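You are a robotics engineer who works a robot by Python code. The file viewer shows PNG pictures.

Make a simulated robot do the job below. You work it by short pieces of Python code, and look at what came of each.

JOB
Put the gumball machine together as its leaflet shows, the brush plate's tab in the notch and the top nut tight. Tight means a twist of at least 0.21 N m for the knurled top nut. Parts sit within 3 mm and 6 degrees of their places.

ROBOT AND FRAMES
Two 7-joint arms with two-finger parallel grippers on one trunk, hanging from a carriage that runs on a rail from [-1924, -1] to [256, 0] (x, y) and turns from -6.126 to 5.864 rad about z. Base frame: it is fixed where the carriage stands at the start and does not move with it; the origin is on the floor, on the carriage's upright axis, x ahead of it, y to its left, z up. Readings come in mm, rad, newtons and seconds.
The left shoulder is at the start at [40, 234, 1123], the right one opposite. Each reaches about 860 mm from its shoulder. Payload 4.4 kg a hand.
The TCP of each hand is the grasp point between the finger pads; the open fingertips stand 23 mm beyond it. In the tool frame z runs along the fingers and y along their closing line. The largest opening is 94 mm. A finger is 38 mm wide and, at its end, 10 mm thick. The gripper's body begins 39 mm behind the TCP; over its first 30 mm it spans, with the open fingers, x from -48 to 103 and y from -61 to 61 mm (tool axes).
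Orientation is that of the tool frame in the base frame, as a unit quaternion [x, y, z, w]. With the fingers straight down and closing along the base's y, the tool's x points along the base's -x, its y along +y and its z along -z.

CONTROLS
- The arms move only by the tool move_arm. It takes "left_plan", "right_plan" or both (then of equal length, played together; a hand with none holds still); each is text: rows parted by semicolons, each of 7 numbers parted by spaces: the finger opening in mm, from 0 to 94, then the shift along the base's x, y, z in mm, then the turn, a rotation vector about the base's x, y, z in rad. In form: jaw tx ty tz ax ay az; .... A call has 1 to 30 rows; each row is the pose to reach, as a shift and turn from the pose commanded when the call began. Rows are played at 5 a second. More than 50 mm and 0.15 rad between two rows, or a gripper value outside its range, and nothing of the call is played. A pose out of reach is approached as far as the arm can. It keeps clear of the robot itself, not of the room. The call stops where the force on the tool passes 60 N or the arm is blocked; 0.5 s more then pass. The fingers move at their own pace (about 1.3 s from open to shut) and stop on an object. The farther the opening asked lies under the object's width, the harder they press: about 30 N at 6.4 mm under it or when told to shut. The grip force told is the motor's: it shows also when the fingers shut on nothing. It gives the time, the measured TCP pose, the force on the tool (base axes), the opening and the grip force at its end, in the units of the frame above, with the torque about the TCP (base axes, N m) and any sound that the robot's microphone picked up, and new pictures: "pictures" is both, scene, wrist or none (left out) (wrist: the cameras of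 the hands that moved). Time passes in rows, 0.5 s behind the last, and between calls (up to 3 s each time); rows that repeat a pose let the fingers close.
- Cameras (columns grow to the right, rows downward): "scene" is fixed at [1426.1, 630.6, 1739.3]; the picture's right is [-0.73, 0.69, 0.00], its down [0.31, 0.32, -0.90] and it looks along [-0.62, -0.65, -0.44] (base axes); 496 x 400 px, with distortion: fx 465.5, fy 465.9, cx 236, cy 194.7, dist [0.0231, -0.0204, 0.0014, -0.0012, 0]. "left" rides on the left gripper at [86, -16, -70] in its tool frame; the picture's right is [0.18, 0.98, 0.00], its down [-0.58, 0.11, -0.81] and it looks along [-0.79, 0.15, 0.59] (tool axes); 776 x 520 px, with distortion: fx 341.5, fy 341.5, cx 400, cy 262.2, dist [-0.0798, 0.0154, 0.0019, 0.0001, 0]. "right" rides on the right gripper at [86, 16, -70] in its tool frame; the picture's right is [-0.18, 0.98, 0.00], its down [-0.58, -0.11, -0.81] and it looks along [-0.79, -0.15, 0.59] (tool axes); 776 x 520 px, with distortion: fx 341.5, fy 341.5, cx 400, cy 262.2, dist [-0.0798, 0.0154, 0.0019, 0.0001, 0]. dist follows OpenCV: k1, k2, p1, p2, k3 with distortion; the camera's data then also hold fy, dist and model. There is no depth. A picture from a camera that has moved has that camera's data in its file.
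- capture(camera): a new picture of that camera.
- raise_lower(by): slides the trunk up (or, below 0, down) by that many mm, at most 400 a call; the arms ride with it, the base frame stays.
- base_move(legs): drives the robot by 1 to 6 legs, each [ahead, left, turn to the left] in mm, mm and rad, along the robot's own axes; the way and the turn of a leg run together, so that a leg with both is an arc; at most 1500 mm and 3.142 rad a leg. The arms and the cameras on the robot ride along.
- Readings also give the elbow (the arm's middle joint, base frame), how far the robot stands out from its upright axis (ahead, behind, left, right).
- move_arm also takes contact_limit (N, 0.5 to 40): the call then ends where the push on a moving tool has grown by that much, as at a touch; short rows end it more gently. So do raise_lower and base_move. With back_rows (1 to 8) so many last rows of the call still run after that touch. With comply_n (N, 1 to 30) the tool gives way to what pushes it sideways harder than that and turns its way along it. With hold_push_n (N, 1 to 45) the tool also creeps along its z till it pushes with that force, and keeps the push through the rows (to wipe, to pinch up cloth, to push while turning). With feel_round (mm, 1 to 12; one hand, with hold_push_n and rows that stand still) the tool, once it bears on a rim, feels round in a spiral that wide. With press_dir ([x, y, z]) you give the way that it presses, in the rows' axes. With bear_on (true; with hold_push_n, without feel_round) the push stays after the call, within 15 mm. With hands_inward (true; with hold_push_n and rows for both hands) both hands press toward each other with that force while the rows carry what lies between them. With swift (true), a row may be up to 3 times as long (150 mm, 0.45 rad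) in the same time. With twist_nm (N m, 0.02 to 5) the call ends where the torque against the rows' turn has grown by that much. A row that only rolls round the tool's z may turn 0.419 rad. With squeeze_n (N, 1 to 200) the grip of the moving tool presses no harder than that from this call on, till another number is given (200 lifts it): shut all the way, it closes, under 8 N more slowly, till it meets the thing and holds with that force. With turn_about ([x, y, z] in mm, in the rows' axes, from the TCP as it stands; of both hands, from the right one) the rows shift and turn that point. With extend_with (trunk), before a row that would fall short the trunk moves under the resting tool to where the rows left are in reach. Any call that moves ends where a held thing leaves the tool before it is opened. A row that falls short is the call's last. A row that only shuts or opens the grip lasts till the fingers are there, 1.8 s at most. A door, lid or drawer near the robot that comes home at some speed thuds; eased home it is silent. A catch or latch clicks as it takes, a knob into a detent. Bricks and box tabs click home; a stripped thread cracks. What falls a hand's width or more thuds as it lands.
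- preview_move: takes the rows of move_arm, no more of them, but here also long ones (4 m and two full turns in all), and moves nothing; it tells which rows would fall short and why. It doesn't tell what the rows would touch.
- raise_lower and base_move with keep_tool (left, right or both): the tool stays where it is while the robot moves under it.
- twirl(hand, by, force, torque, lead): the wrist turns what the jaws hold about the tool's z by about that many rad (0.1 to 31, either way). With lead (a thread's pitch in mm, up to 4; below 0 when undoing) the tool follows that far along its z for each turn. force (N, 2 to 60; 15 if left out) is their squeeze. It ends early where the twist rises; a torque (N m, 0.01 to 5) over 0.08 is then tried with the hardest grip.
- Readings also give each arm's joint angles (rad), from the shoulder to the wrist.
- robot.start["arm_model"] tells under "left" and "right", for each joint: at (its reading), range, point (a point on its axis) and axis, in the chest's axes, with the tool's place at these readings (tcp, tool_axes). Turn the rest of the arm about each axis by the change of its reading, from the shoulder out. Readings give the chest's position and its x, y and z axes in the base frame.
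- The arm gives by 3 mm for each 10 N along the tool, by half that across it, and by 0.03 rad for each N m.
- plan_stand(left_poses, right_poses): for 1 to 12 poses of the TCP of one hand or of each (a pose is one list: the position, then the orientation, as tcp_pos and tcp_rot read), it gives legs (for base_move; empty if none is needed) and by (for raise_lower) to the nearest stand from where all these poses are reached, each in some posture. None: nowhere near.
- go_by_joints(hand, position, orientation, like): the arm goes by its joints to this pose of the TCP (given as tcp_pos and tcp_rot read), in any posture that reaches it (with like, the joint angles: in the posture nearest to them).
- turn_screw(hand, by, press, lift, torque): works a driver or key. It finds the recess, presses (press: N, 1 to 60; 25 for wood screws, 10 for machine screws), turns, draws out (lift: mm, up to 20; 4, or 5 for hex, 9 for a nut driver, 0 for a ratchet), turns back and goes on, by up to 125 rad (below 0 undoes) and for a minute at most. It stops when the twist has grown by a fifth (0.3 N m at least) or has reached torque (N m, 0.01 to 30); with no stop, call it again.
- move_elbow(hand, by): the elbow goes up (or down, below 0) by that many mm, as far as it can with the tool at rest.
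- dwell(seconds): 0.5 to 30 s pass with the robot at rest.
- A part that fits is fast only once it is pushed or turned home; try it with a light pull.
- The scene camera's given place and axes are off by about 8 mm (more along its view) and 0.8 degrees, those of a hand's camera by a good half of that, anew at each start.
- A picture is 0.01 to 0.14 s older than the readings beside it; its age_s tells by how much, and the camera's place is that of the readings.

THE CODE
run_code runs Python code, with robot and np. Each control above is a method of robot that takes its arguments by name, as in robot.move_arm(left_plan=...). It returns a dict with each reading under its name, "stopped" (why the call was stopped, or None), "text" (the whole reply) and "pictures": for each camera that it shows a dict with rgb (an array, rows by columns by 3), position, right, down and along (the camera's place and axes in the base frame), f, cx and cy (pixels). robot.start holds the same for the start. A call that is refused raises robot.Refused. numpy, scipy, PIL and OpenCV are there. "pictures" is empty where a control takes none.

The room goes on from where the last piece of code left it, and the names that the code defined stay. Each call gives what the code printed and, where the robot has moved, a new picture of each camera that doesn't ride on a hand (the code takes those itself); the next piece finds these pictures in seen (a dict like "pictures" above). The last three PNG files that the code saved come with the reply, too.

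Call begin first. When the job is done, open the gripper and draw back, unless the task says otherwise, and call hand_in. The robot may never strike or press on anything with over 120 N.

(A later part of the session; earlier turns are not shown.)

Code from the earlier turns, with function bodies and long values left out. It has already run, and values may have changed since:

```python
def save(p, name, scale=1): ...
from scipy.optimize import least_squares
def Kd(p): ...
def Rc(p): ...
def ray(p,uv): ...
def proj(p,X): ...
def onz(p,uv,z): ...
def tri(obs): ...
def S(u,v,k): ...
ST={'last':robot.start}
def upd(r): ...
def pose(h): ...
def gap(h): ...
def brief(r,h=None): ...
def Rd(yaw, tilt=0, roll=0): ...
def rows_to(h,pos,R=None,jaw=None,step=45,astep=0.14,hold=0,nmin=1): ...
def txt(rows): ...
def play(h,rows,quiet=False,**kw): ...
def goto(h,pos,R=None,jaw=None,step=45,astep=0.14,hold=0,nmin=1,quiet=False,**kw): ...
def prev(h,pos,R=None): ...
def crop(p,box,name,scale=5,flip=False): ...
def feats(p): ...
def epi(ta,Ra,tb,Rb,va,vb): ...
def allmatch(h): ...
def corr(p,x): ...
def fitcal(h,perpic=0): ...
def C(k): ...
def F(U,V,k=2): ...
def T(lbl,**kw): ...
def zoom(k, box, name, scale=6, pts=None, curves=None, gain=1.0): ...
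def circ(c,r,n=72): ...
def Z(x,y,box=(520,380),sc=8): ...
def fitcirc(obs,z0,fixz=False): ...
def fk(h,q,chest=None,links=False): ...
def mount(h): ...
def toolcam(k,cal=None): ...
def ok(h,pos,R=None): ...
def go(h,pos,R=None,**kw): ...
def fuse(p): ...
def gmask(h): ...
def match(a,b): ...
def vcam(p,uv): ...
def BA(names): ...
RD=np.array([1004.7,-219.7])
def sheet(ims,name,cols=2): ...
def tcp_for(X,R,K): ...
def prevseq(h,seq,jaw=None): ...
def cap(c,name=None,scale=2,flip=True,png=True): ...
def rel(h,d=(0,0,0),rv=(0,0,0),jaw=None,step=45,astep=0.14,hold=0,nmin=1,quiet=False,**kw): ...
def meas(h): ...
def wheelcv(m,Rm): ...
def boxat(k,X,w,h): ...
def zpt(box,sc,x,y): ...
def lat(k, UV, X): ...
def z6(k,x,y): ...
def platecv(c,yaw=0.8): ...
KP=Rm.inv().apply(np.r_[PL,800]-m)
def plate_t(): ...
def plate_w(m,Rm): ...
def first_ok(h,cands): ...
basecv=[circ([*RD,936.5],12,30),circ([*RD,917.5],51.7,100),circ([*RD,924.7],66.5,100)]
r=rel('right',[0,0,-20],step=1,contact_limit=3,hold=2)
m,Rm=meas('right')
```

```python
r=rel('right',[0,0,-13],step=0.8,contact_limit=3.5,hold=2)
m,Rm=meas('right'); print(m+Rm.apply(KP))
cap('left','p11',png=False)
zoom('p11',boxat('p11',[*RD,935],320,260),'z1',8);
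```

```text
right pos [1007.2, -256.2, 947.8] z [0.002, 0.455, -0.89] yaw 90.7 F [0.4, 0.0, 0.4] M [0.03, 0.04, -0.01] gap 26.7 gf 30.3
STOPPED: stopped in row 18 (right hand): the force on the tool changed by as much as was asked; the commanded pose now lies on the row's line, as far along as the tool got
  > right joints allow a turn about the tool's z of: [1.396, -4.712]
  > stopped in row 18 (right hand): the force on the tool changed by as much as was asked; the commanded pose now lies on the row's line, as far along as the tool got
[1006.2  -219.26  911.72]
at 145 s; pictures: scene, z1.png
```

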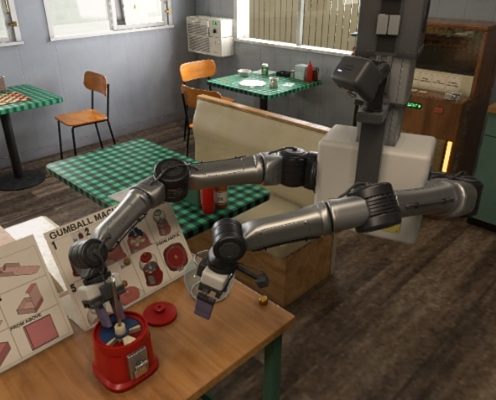

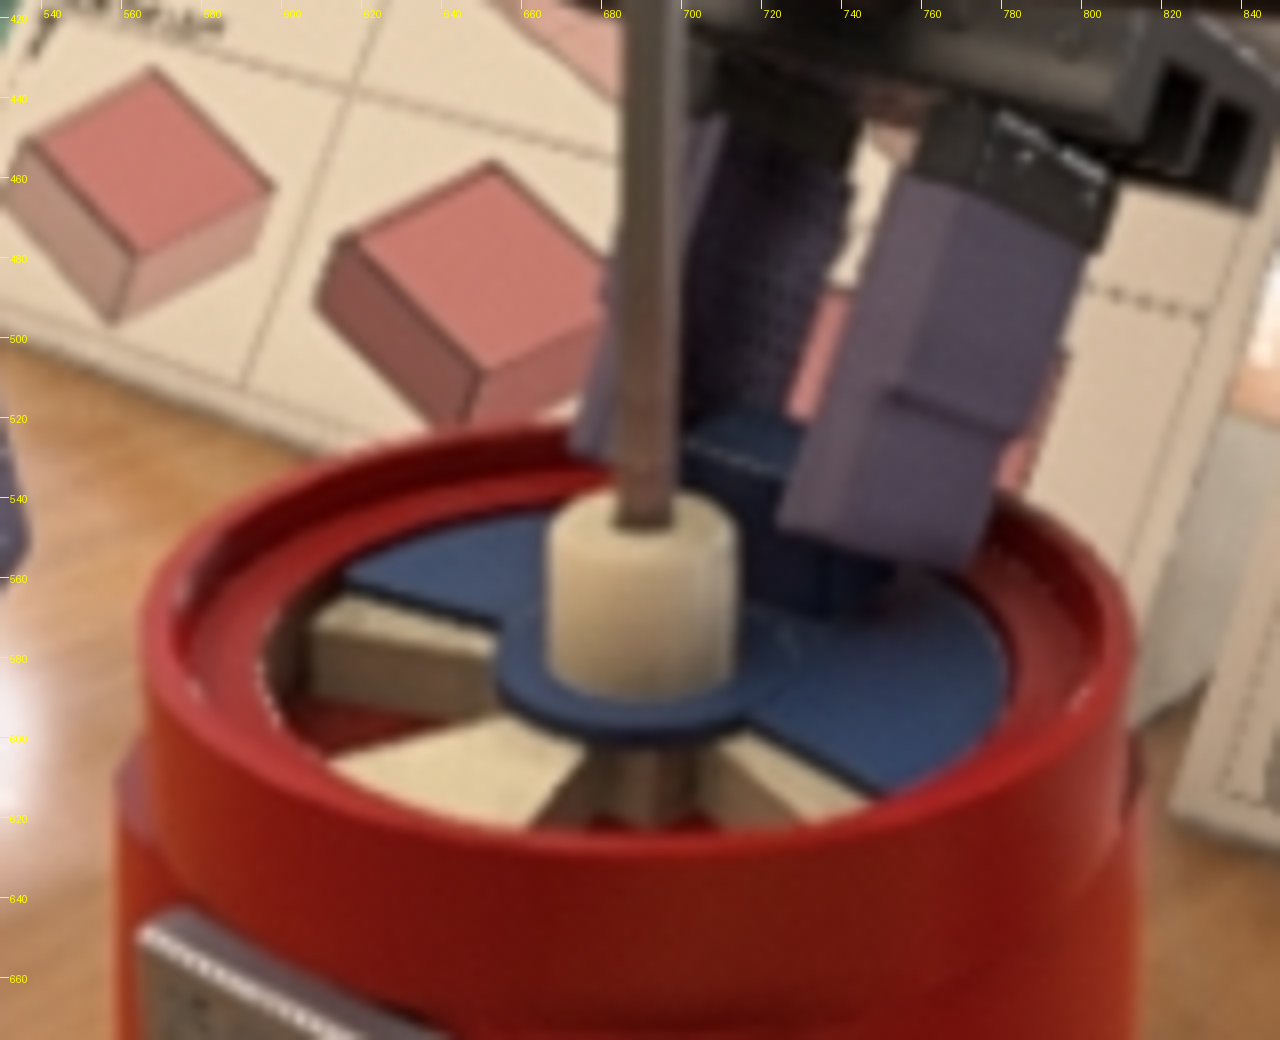

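```python
r=rel('right',jaw=36,hold=2)
r=rel('right',[0,-2,35],step=6,contact_limit=5)
r=rel('right',[0,-35,50],step=20)
r=rel('right',[0,0,30],jaw=94,hold=3)
m,Rm=meas('right'); print(m)
r=go('right',[1005,-300,1080],Rd(90.5,5))
cap('right','p12',png=False)
zoom('p12',boxat('p12',[*RD,915],480,400),'z1',6,curves=basecv,gain=1.2);
```

```text
right pos [1007.2, -256.2, 947.8] z [0.002, 0.455, -0.89] yaw 90.7 F [0.8, -0.2, 0.1] M [-0.01, 0.0, 0.04] gap 36.1 gf 0.0
  > right joints allow a turn about the tool's z of: [1.396, -4.712]
right pos [1005.8, -258.4, 982.6] z [0.002, 0.455, -0.89] yaw 90.7 F [1.1, 0.4, 0.3] M [0.02, -0.02, 0.0] gap 36.1 gf 0.1
  > right joints allow a turn about the tool's z of: [1.396, -4.712]
right pos [1007.2, -294.3, 1033.0] z [0.002, 0.455, -0.89] yaw 90.7 F [0.1, -0.5, -0.7] M [0.02, -0.03, 0.03] gap 36.1 gf 0.0
  > right joints allow a turn about the tool's z of: [1.396, -4.712]
right pos [1006.5, -293.0, 1063.8] z [0.002, 0.455, -0.89] yaw 90.7 F [0.7, -1.2, -0.5] M [0.01, 0.0, 0.03] gap 93.7 gf 0.1
  > right joints allow a turn about the tool's z of: [1.396, -4.712]
[1006.13 -293.96 1062.69]
right pos [1004.9, -301.8, 1079.9] z [0.004, 0.086, -0.996] yaw 90.6 F [-0.1, 0.2, 0.6] M [-0.02, 0.0, 0.0] gap 93.7 gf 0.0
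  > right joints allow a turn about the tool's z of: [1.222, -4.887]
at 152 s; pictures: scene, z1.png
```

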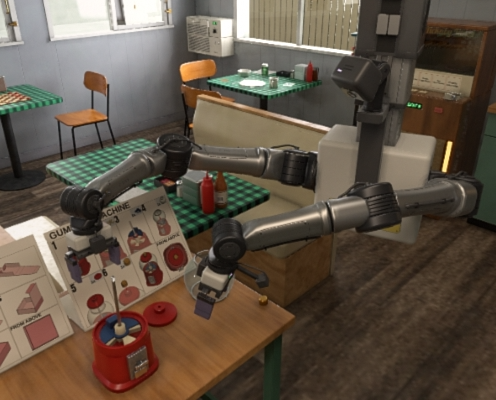

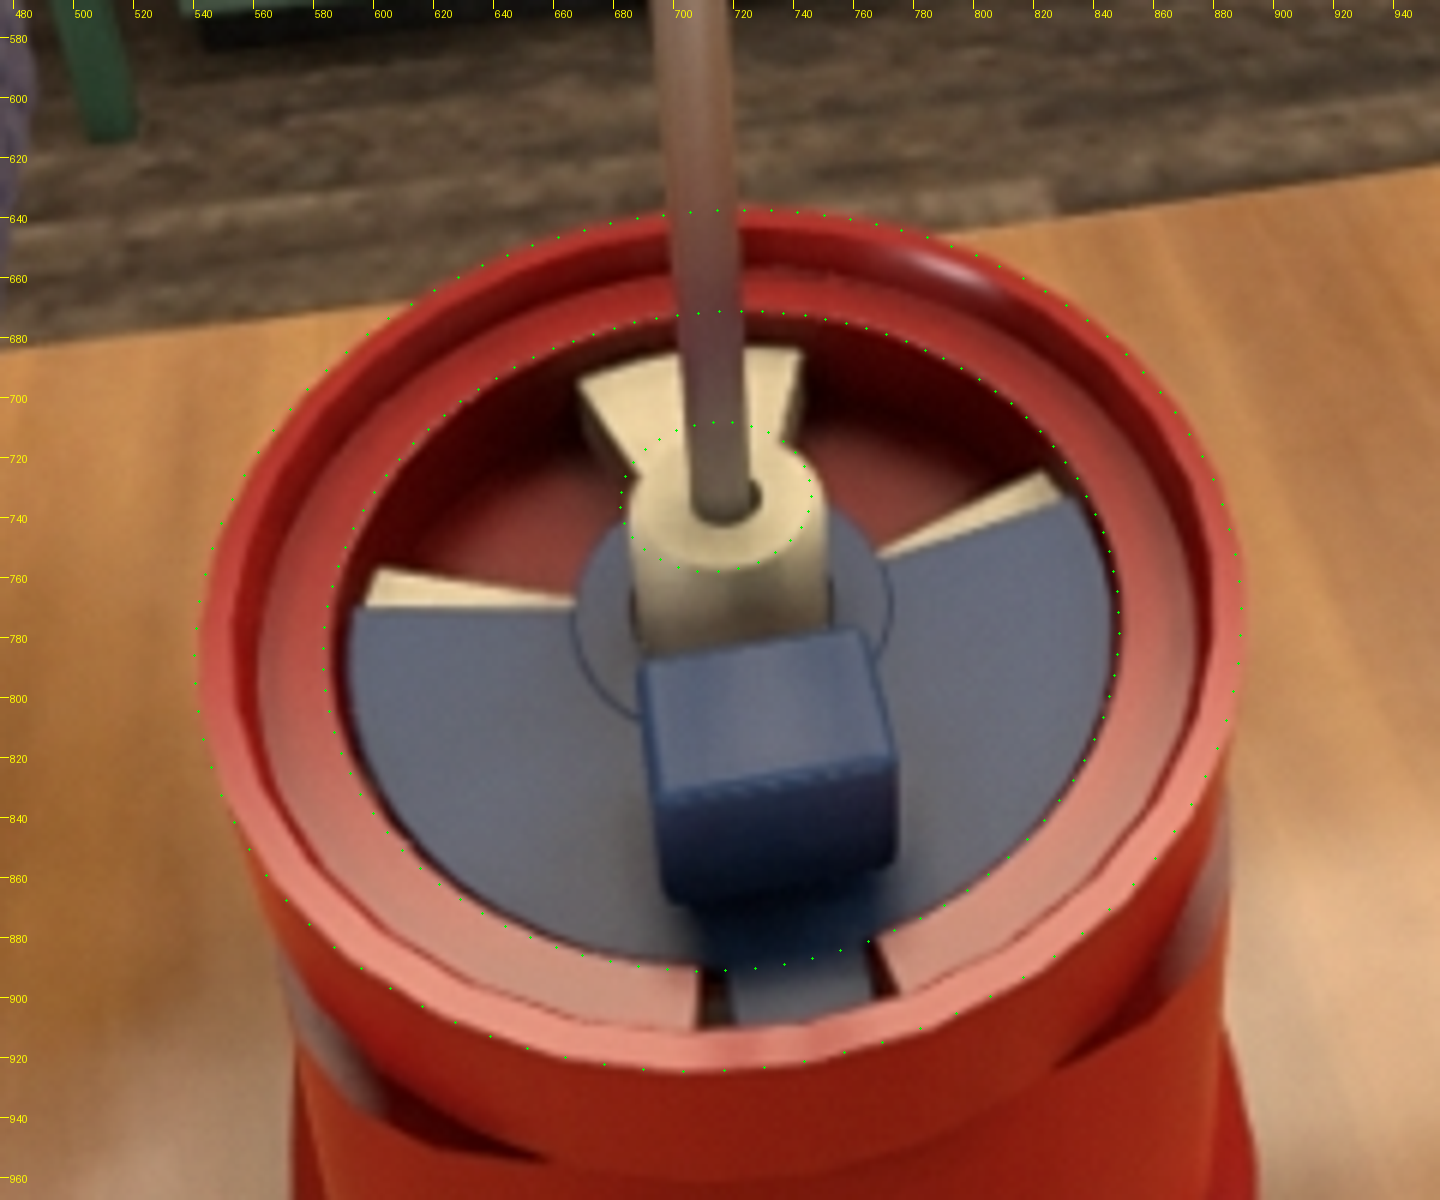

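```python
print(ST['last']['right_joint angles'])
r=go('right',[900,-300,1130],Rd(90,0))
r=go('right',[800,-300,1080],Rd(180,0))
cap('right','gl1',png=False)
r=go('right',[760,-290,990],Rd(180,10))
cap('right','gl2',png=False)
GL=np.array([650.,-296])
cv=[circ([*GL,928],42,60),circ([*GL,800],58,60)]
ks=['gl1','gl2','l1','s1']
bs={k:boxat(k,[*GL,865],560 if k[0]=='g' else 400,560 if k[0]=='g' else 400) for k in ks}; print(bs)
sheet([zoom(k,bs[k],'z1',3 if k[0]=='g' else 4,curves=cv) for k in ks],'z1')
```

```text
[1.957, 0.92, -2.108, 0.962, -1.173, 1.494, 1.88]
right pos [901.0, -299.4, 1128.5] z [0.0, 0.0, -1.0] yaw 90.0 F [-0.3, -0.9, -0.4] M [-0.03, -0.01, 0.01] gap 93.7 gf 0.0
  > right joints allow a turn about the tool's z of: [0.698, -5.236]
right pos [798.6, -299.5, 1080.3] z [0.006, -0.008, -1.0] yaw -179.8 F [-0.1, -0.1, 0.1] M [-0.02, -0.01, -0.01] gap 93.7 gf 0.0
  > right joints allow a turn about the tool's z of: [2.094, -3.84]
right pos [758.2, -290.0, 990.1] z [-0.175, 0.004, -0.985] yaw 179.8 F [-0.1, 0.2, 0.5] M [0.0, 0.0, 0.01] gap 93.7 gf 0.0
  > right joints allow a turn about the tool's z of: [2.094, -3.84]
{'gl1': (426, 400, 986, 960), 'gl2': (408, 410, 968, 970), 'l1': (908, 605, 1308, 1005), 's1': (888, 562, 1288, 962)}
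at 157 s; pictures: scene, z1.png
```

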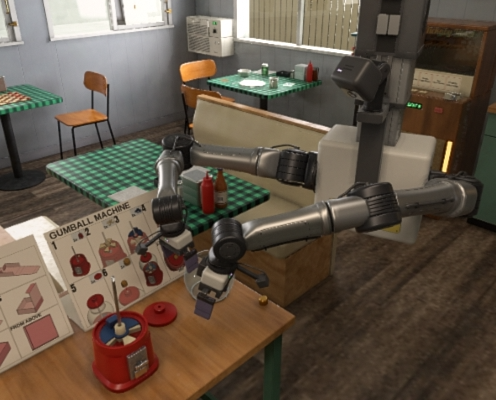

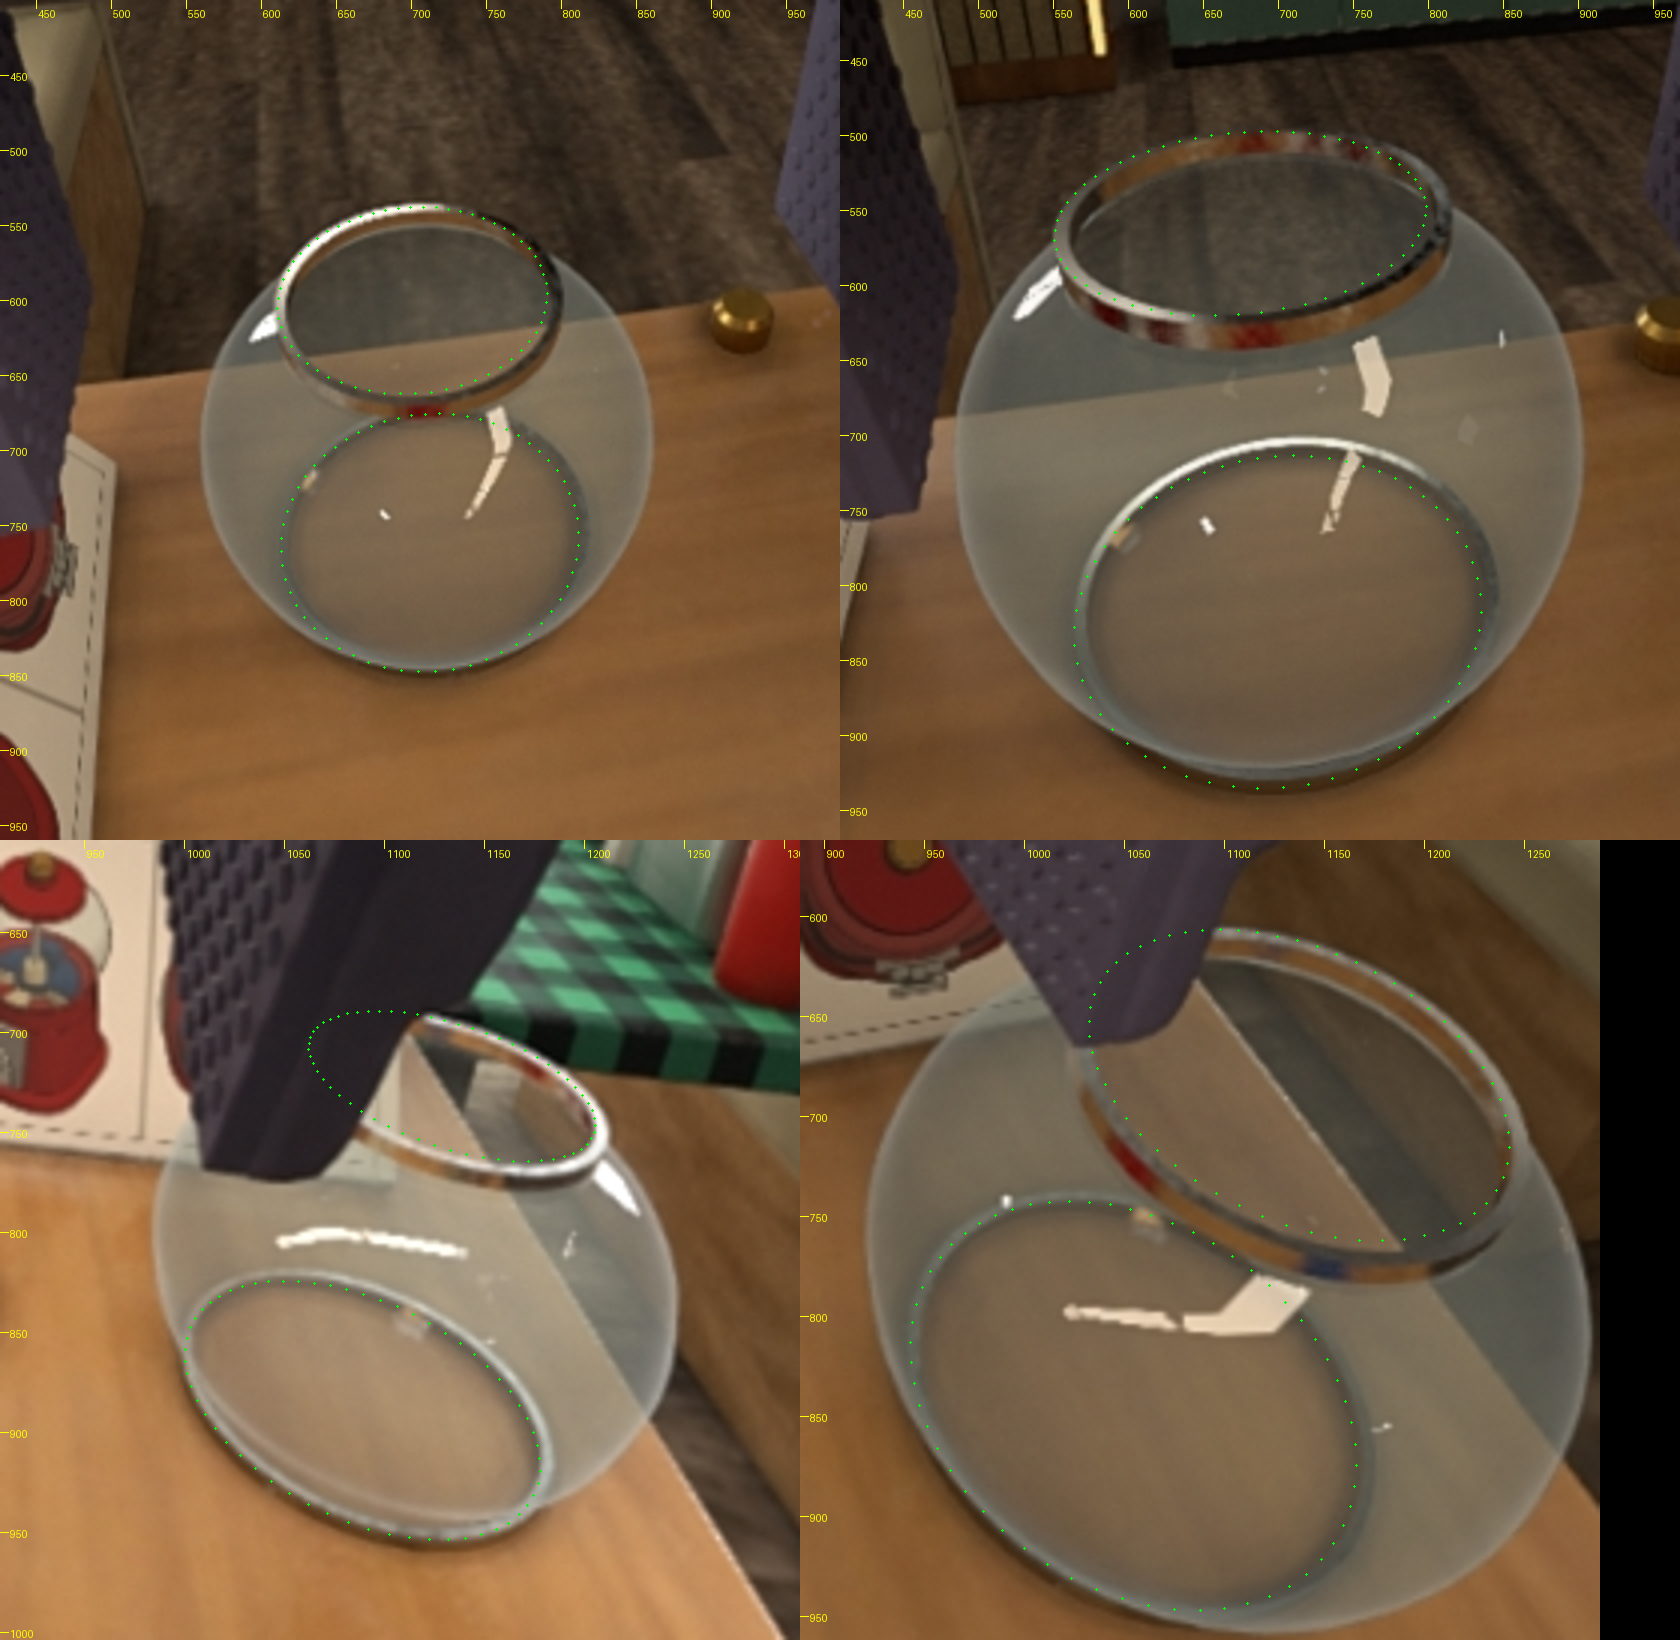

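```python
def zz(k,x,y):
    sc=3 if k[0]=='g' else 4; ox={'gl1':0,'gl2':840,'l1':0,'s1':800}[k]; oy=0 if k[0]=='g' else 840
    return zpt(bs[k],sc,x-ox,y-oy)
obs={'gl1':[(275,305),(415,203),(564,292),(415,403)],'gl2':[(1054,240),(1270,129),(1452,212),(1240,325)],'l1':[(608,1137),(540,1178),(450,1017)],'s1':[(1235,926),(1528,1160),(1390,1262),(1077,1060)]}
x=fitcirc({k:[zz(k,*q) for q in v] for k,v in obs.items()},927)
GL=x[:2];GZ=x[2];GR=x[3]
cv=[circ([*GL,GZ],GR,60),circ([*GL,GZ-8],GR,60),circ([*GL,800],60,80),circ([*GL,805],60,80)]
a=zoom('gl2',(520,470,850,680),'z1',9,curves=cv[:2]);
b=zoom('w1',(980,380,1550,860),'z2',5,curves=cv)
```

```text
circle [ 650.66 -294.03  927.91   45.32] rms 1.1
at 157 s; pictures: z1.png, z2.png
```

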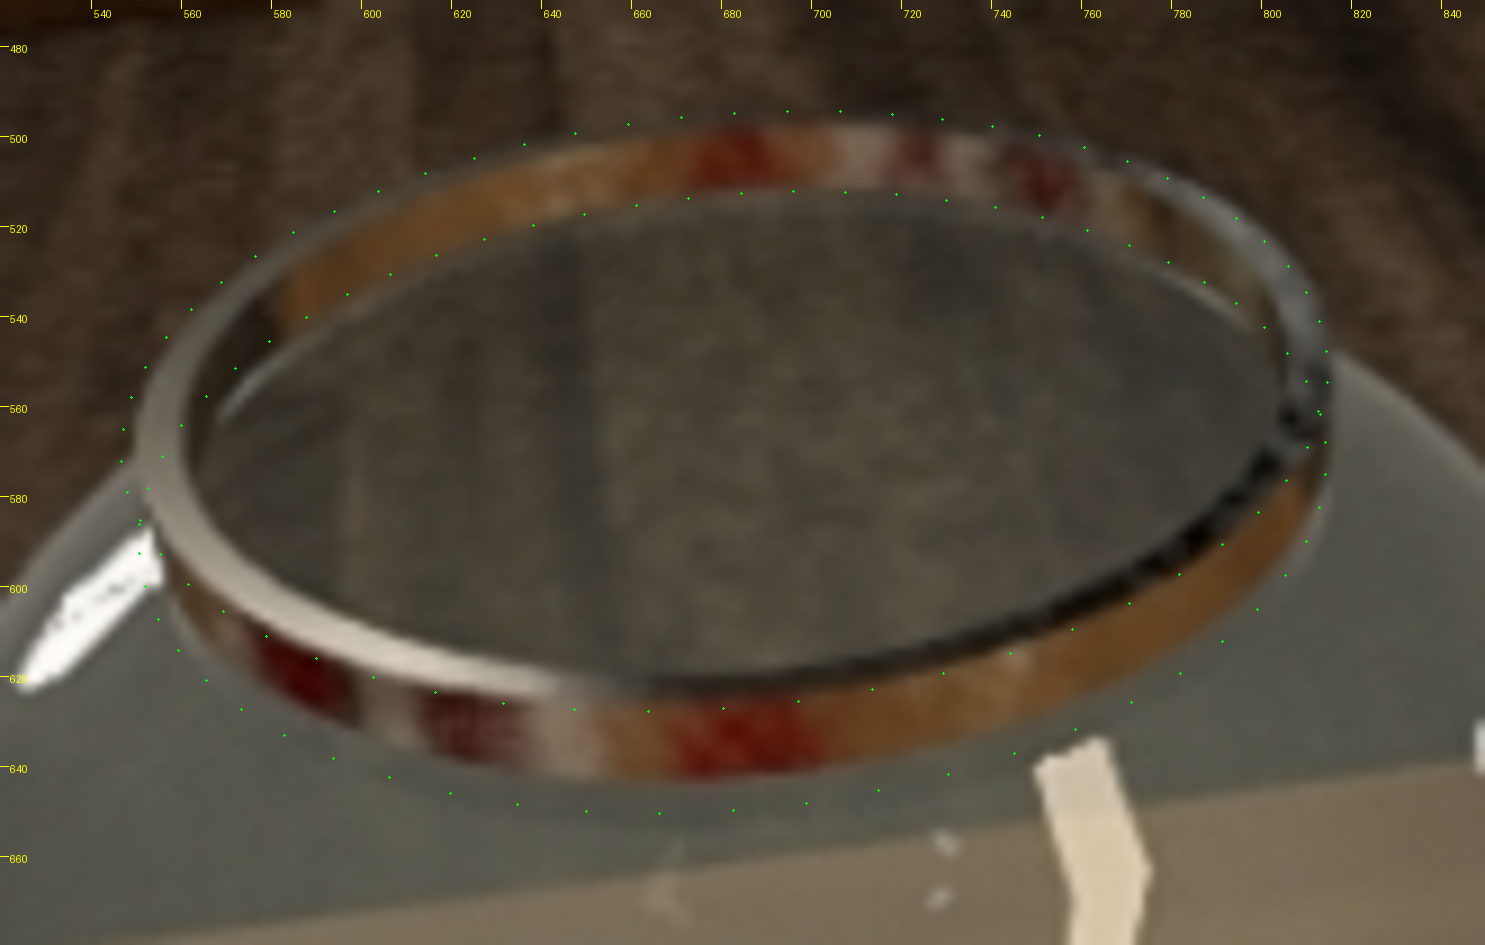

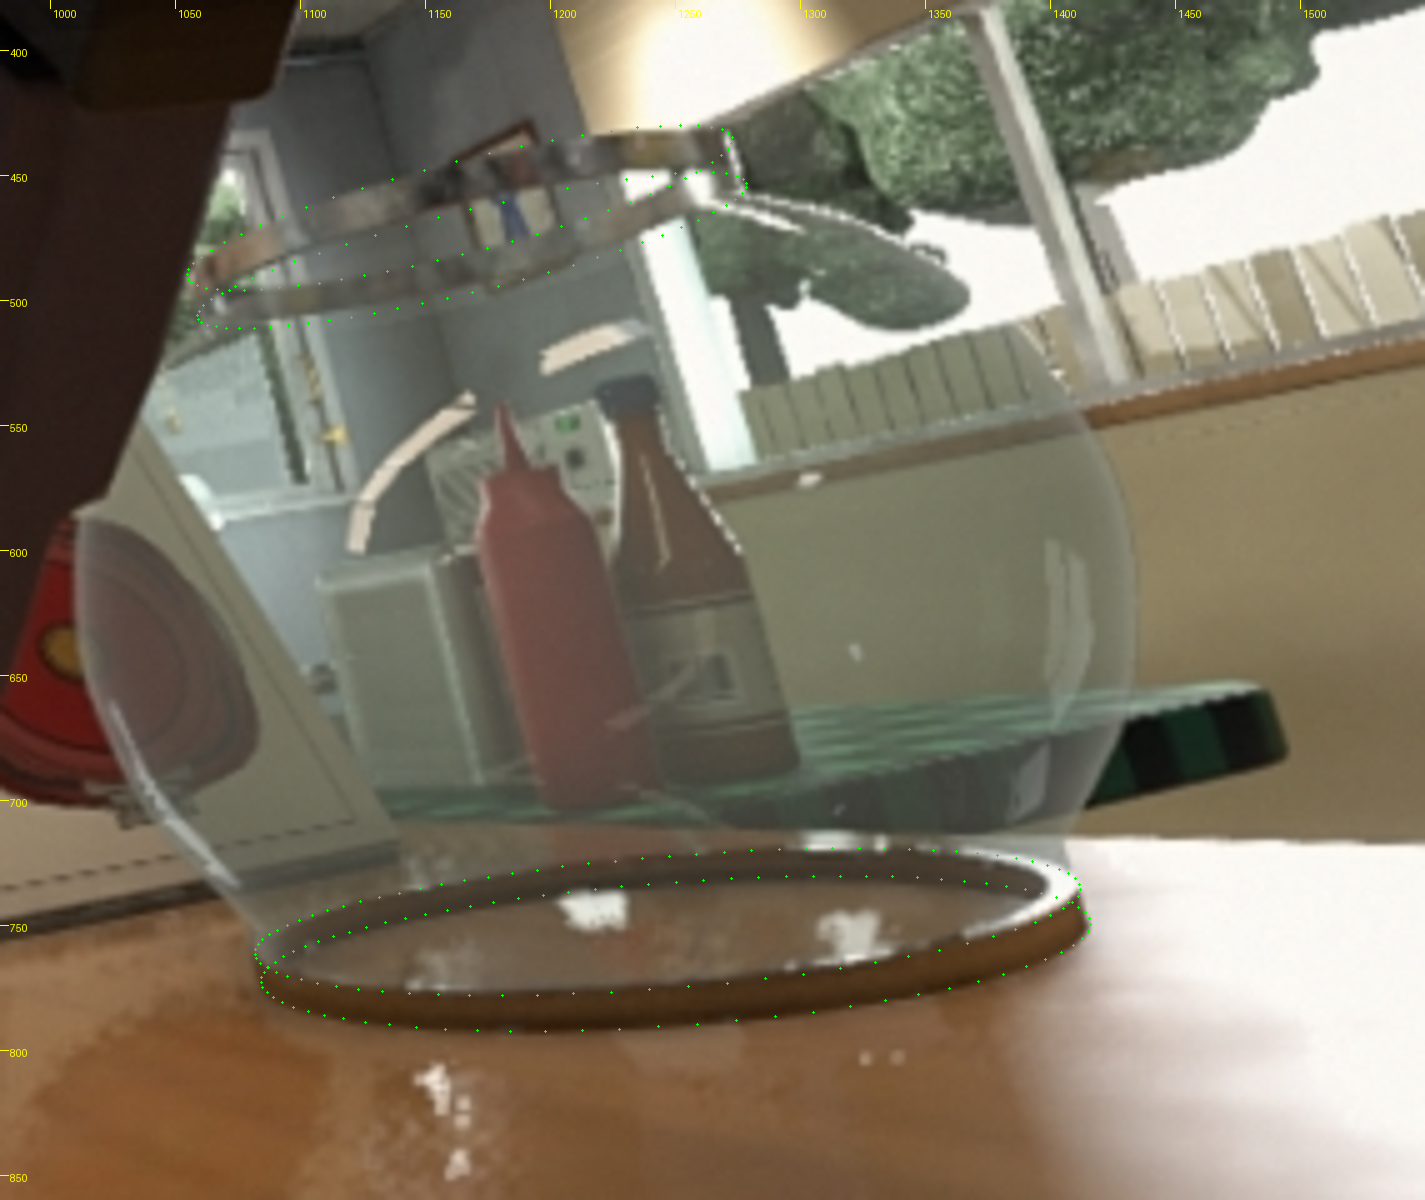

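```python
r=go('left',[740,120,1080],Rd(-75,15))
r=upd(robot.raise_lower(by=70)); brief(r); print(r['chest position'])
GL=np.array([650.6,-293.8]);GZ=927.5
Rg=Rd(-137,0)
r=go('right',[*GL,1040],Rg)
prevseq('right',[([*GL,945],Rg),([*GL,1245],Rg),([*RD,1245],Rg),([*RD,1150],Rg),([*RD,1060],Rg)])
r=go('right',[*GL,GZ+23+12],Rg,step=20); print(r['right_elbow'],r['right_joint angles'])
m,Rm=meas('right'); print(m,np.degrees((Rm*Rg.inv()).as_rotvec()))
cap('right','gl3',png=False)
cv=[circ([*GL,GZ],45,90),circ([*GL,GZ-6],45,90),circ([*GL,800],60,80),circ([*GL,805],60,80)]
zoom('gl3',(350,450,1200,1040),'z1',4,curves=cv,gain=1.2);
```

```text
left pos [741.3, 119.5, 1080.8] z [0.071, -0.247, -0.967] yaw -75.0 F [-0.7, -0.3, -0.7] M [0.0, 0.06, 0.0] gap 94.0 gf 0.1
  > left joints allow a turn about the tool's z of: [5.76, -0.873]
left pos [741.7, 119.8, 1148.9] z [0.069, -0.248, -0.966] yaw -75.1 F [-0.2, 0.5, 0.5] M [0.03, 0.03, 0.02] gap 94.0 gf 0.0
right pos [758.7, -289.2, 1059.3] z [-0.175, 0.004, -0.985] yaw 179.8 F [-0.5, -0.3, 0.1] M [-0.01, -0.02, 0.02] gap 93.7 gf 0.0
[249.8, -0.4, 1238.1]
right pos [651.1, -293.3, 1039.7] z [-0.0, -0.004, -1.0] yaw -136.9 F [0.2, -0.1, -0.2] M [-0.02, 0.01, 0.01] gap 93.7 gf 0.0
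  > right joints allow a turn about the tool's z of: [2.618, -3.316]
every row is in reach
right pos [649.8, -295.3, 964.0] z [-0.003, -0.003, -1.0] yaw -137.3 F [-0.1, -0.2, -0.3] M [0.02, 0.03, -0.02] gap 93.7 gf 0.0
  > right joints allow a turn about the tool's z of: [2.618, -3.316]
[488.3, -562.1, 1217.1] [1.868, 1.679, -2.281, 2.391, -1.902, 1.321, 0.368]
[ 649.62 -295.27  963.37] [-0.24  0.21 -0.2 ]
at 163 s; pictures: scene, z1.png
```

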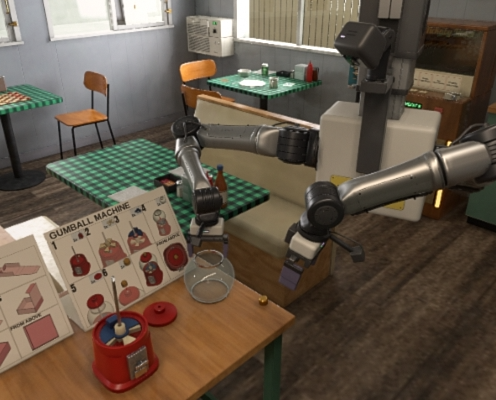

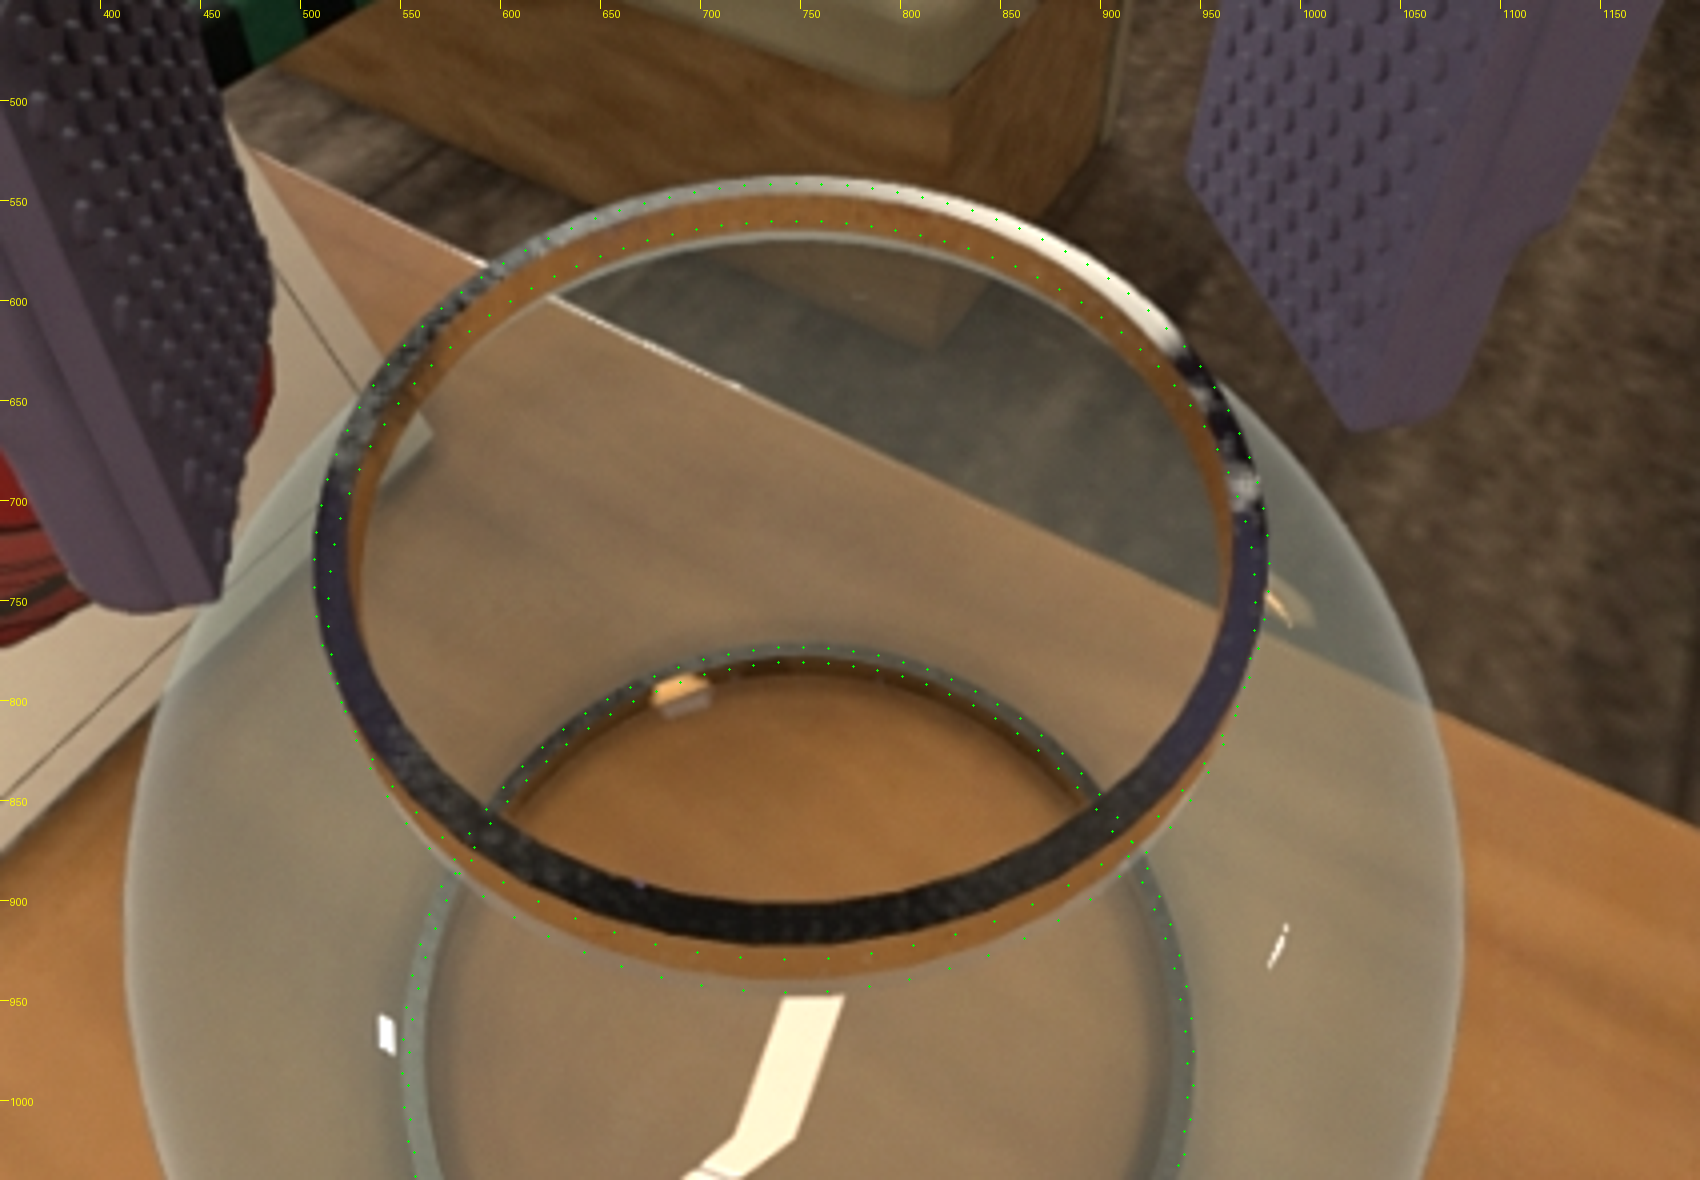

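```python
def fit_tool(k,pts,r,z0):
    tc=toolcam(k)
    def res(x): return [np.hypot(*(onz(tc,F(*q),x[2])[:2]-x[:2]))-r for q in pts]
    o=least_squares(res,[0,0,z0]); print('in tool',o.x,'res',o.fun); return o.x
b=(350,450,1200,1040)
x=fit_tool('gl3',[zpt(b,4,*q) for q in [(311,560),(800,175),(1268,550),(790,945),(487,265)]],45,35)
d=Rm.apply([x[0],x[1],0]); print(d)
r=rel('right',[d[0],d[1],-(x[2]-23)+3],rv=(Rg*Rm.inv()).as_rotvec(),nmin=3)
cap('right','gl4',png=False)
zoom(toolcam('gl4'),b,'z1',4,curves=[circ([0,0,26],45,90)],gain=1.2);
```

```text
in tool [ 1.53 -0.22 35.35] res [ 0.21 -0.02  0.11 -0.18 -0.12]
[ 0.97  1.2  -0.01]
right pos [651.9, -295.3, 954.8] z [-0.001, 0.002, -1.0] yaw -137.1 F [-0.2, 0.2, 0.1] M [-0.01, -0.03, -0.01] gap 93.7 gf 0.1
  > right joints allow a turn about the tool's z of: [2.618, -3.316]
at 164 s; pictures: scene, z1.png
```

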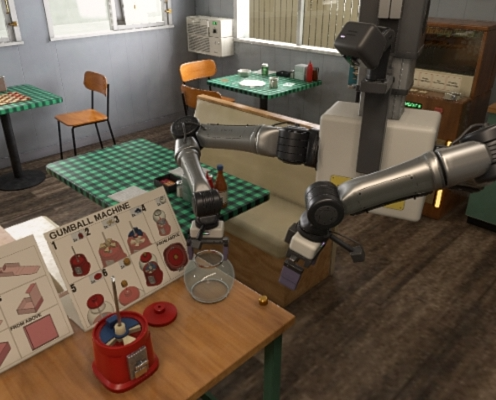

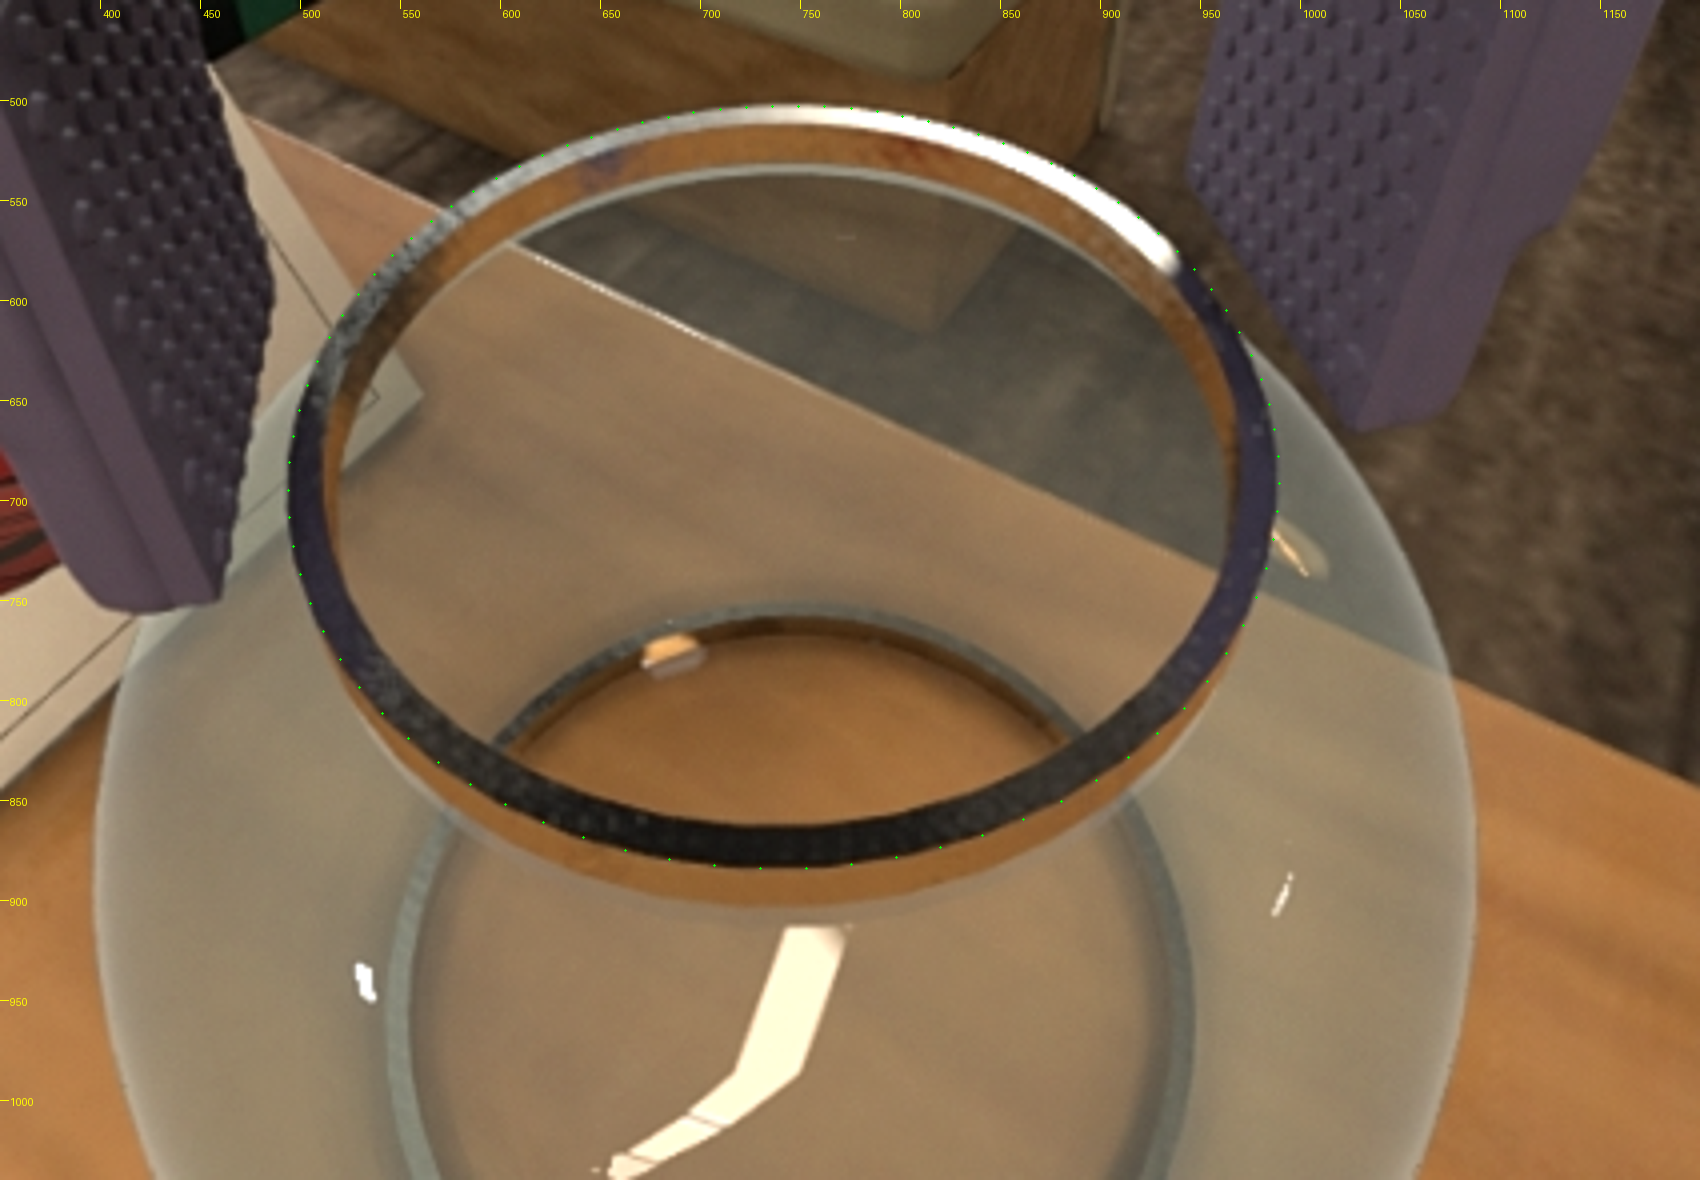

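```python
r=rel('right',[0,0,-13],step=0.6,contact_limit=2.5,hold=2)
cap('right','gl5',png=False)
zoom(toolcam('gl5'),b,'z1',4,curves=[circ([0,0,15],45,90)],gain=1.2);
```

```text
right pos [652.2, -294.9, 941.7] z [-0.001, 0.002, -1.0] yaw -137.1 F [-0.1, -0.3, 0.7] M [-0.01, 0.01, -0.02] gap 93.7 gf 0.0
  > right joints allow a turn about the tool's z of: [2.618, -3.316]
at 169 s; pictures: scene, z1.png
```

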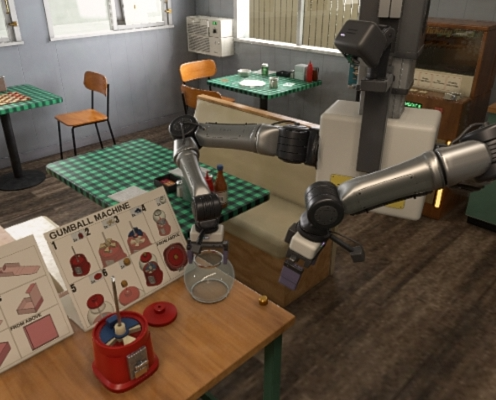

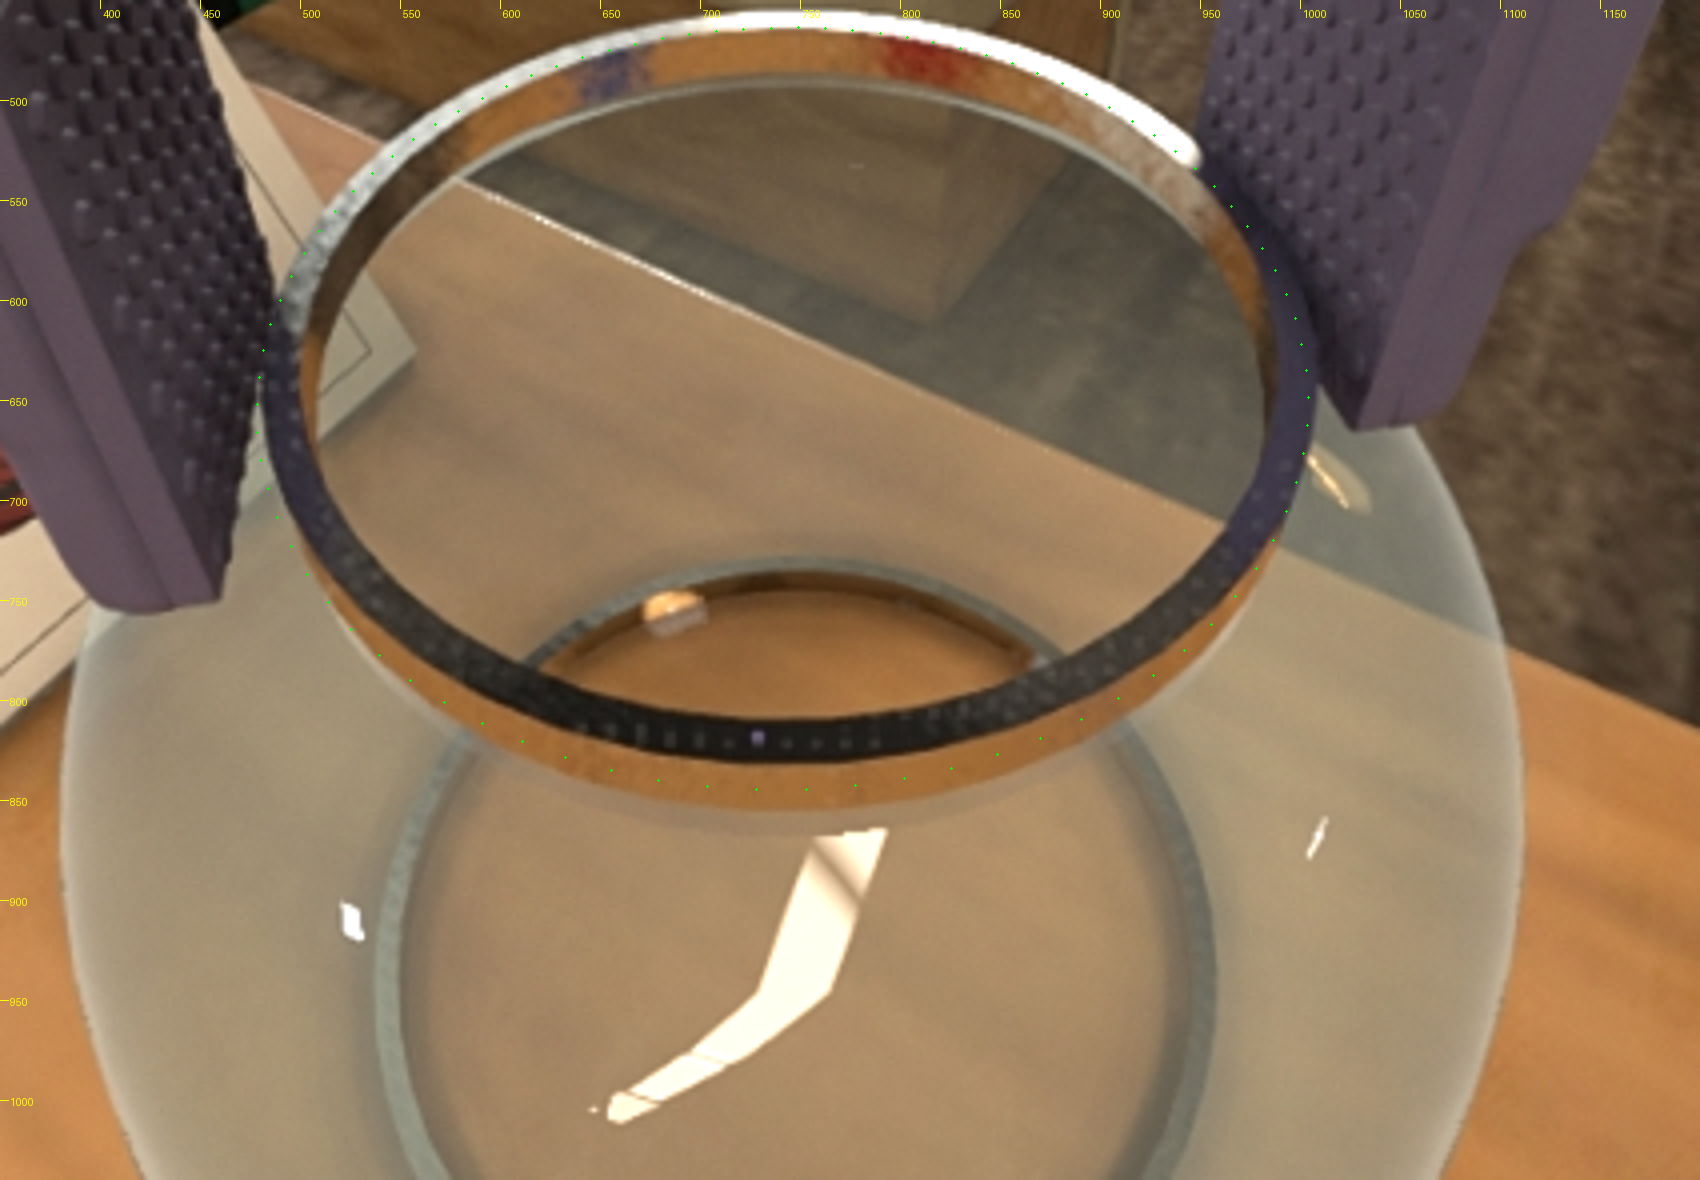

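```python
r=rel('right',[0,0,1.5])
r=rel('right',jaw=0,hold=3,squeeze_n=12)
r=rel('right',jaw=0,hold=3,squeeze_n=30)
cap('right','gl6',png=False)
r=rel('right',[0,0,6],step=1.5,hold=4)
cap('right','gl7',png=False)
sheet([zoom(toolcam(k),b,'z1',2,curves=[circ([0,0,14.5],45,90),circ([0,0,137],60,90)],gain=1.2) for k in ['gl6','gl7']],'z1');
```

```text
right pos [652.1, -293.0, 942.0] z [0.0, 0.0, -1.0] yaw -137.1 F [-0.2, 0.7, 0.6] M [-0.01, -0.02, 0.01] gap 93.7 gf 0.0
  > right joints allow a turn about the tool's z of: [2.618, -3.316]
right pos [652.1, -292.9, 942.0] z [0.0, 0.0, -1.0] yaw -137.1 F [0.1, -0.2, -1.3] M [-0.04, -0.01, -0.01] gap 89.8 gf 11.8
  > right joints allow a turn about the tool's z of: [2.618, -3.316]
right pos [652.1, -292.9, 942.0] z [0.0, 0.0, -1.0] yaw -137.1 F [0.2, 0.0, -0.3] M [-0.06, -0.04, 0.05] gap 89.6 gf 29.3
  > right joints allow a turn about the tool's z of: [2.618, -3.316]
right pos [650.4, -294.7, 949.4] z [0.0, 0.0, -1.0] yaw -137.1 F [-0.5, 0.2, -2.0] M [-0.01, 0.01, 0.0] gap 89.6 gf 29.2
  > right joints allow a turn about the tool's z of: [2.618, -3.316]
at 173 s; pictures: scene, z1.png
```

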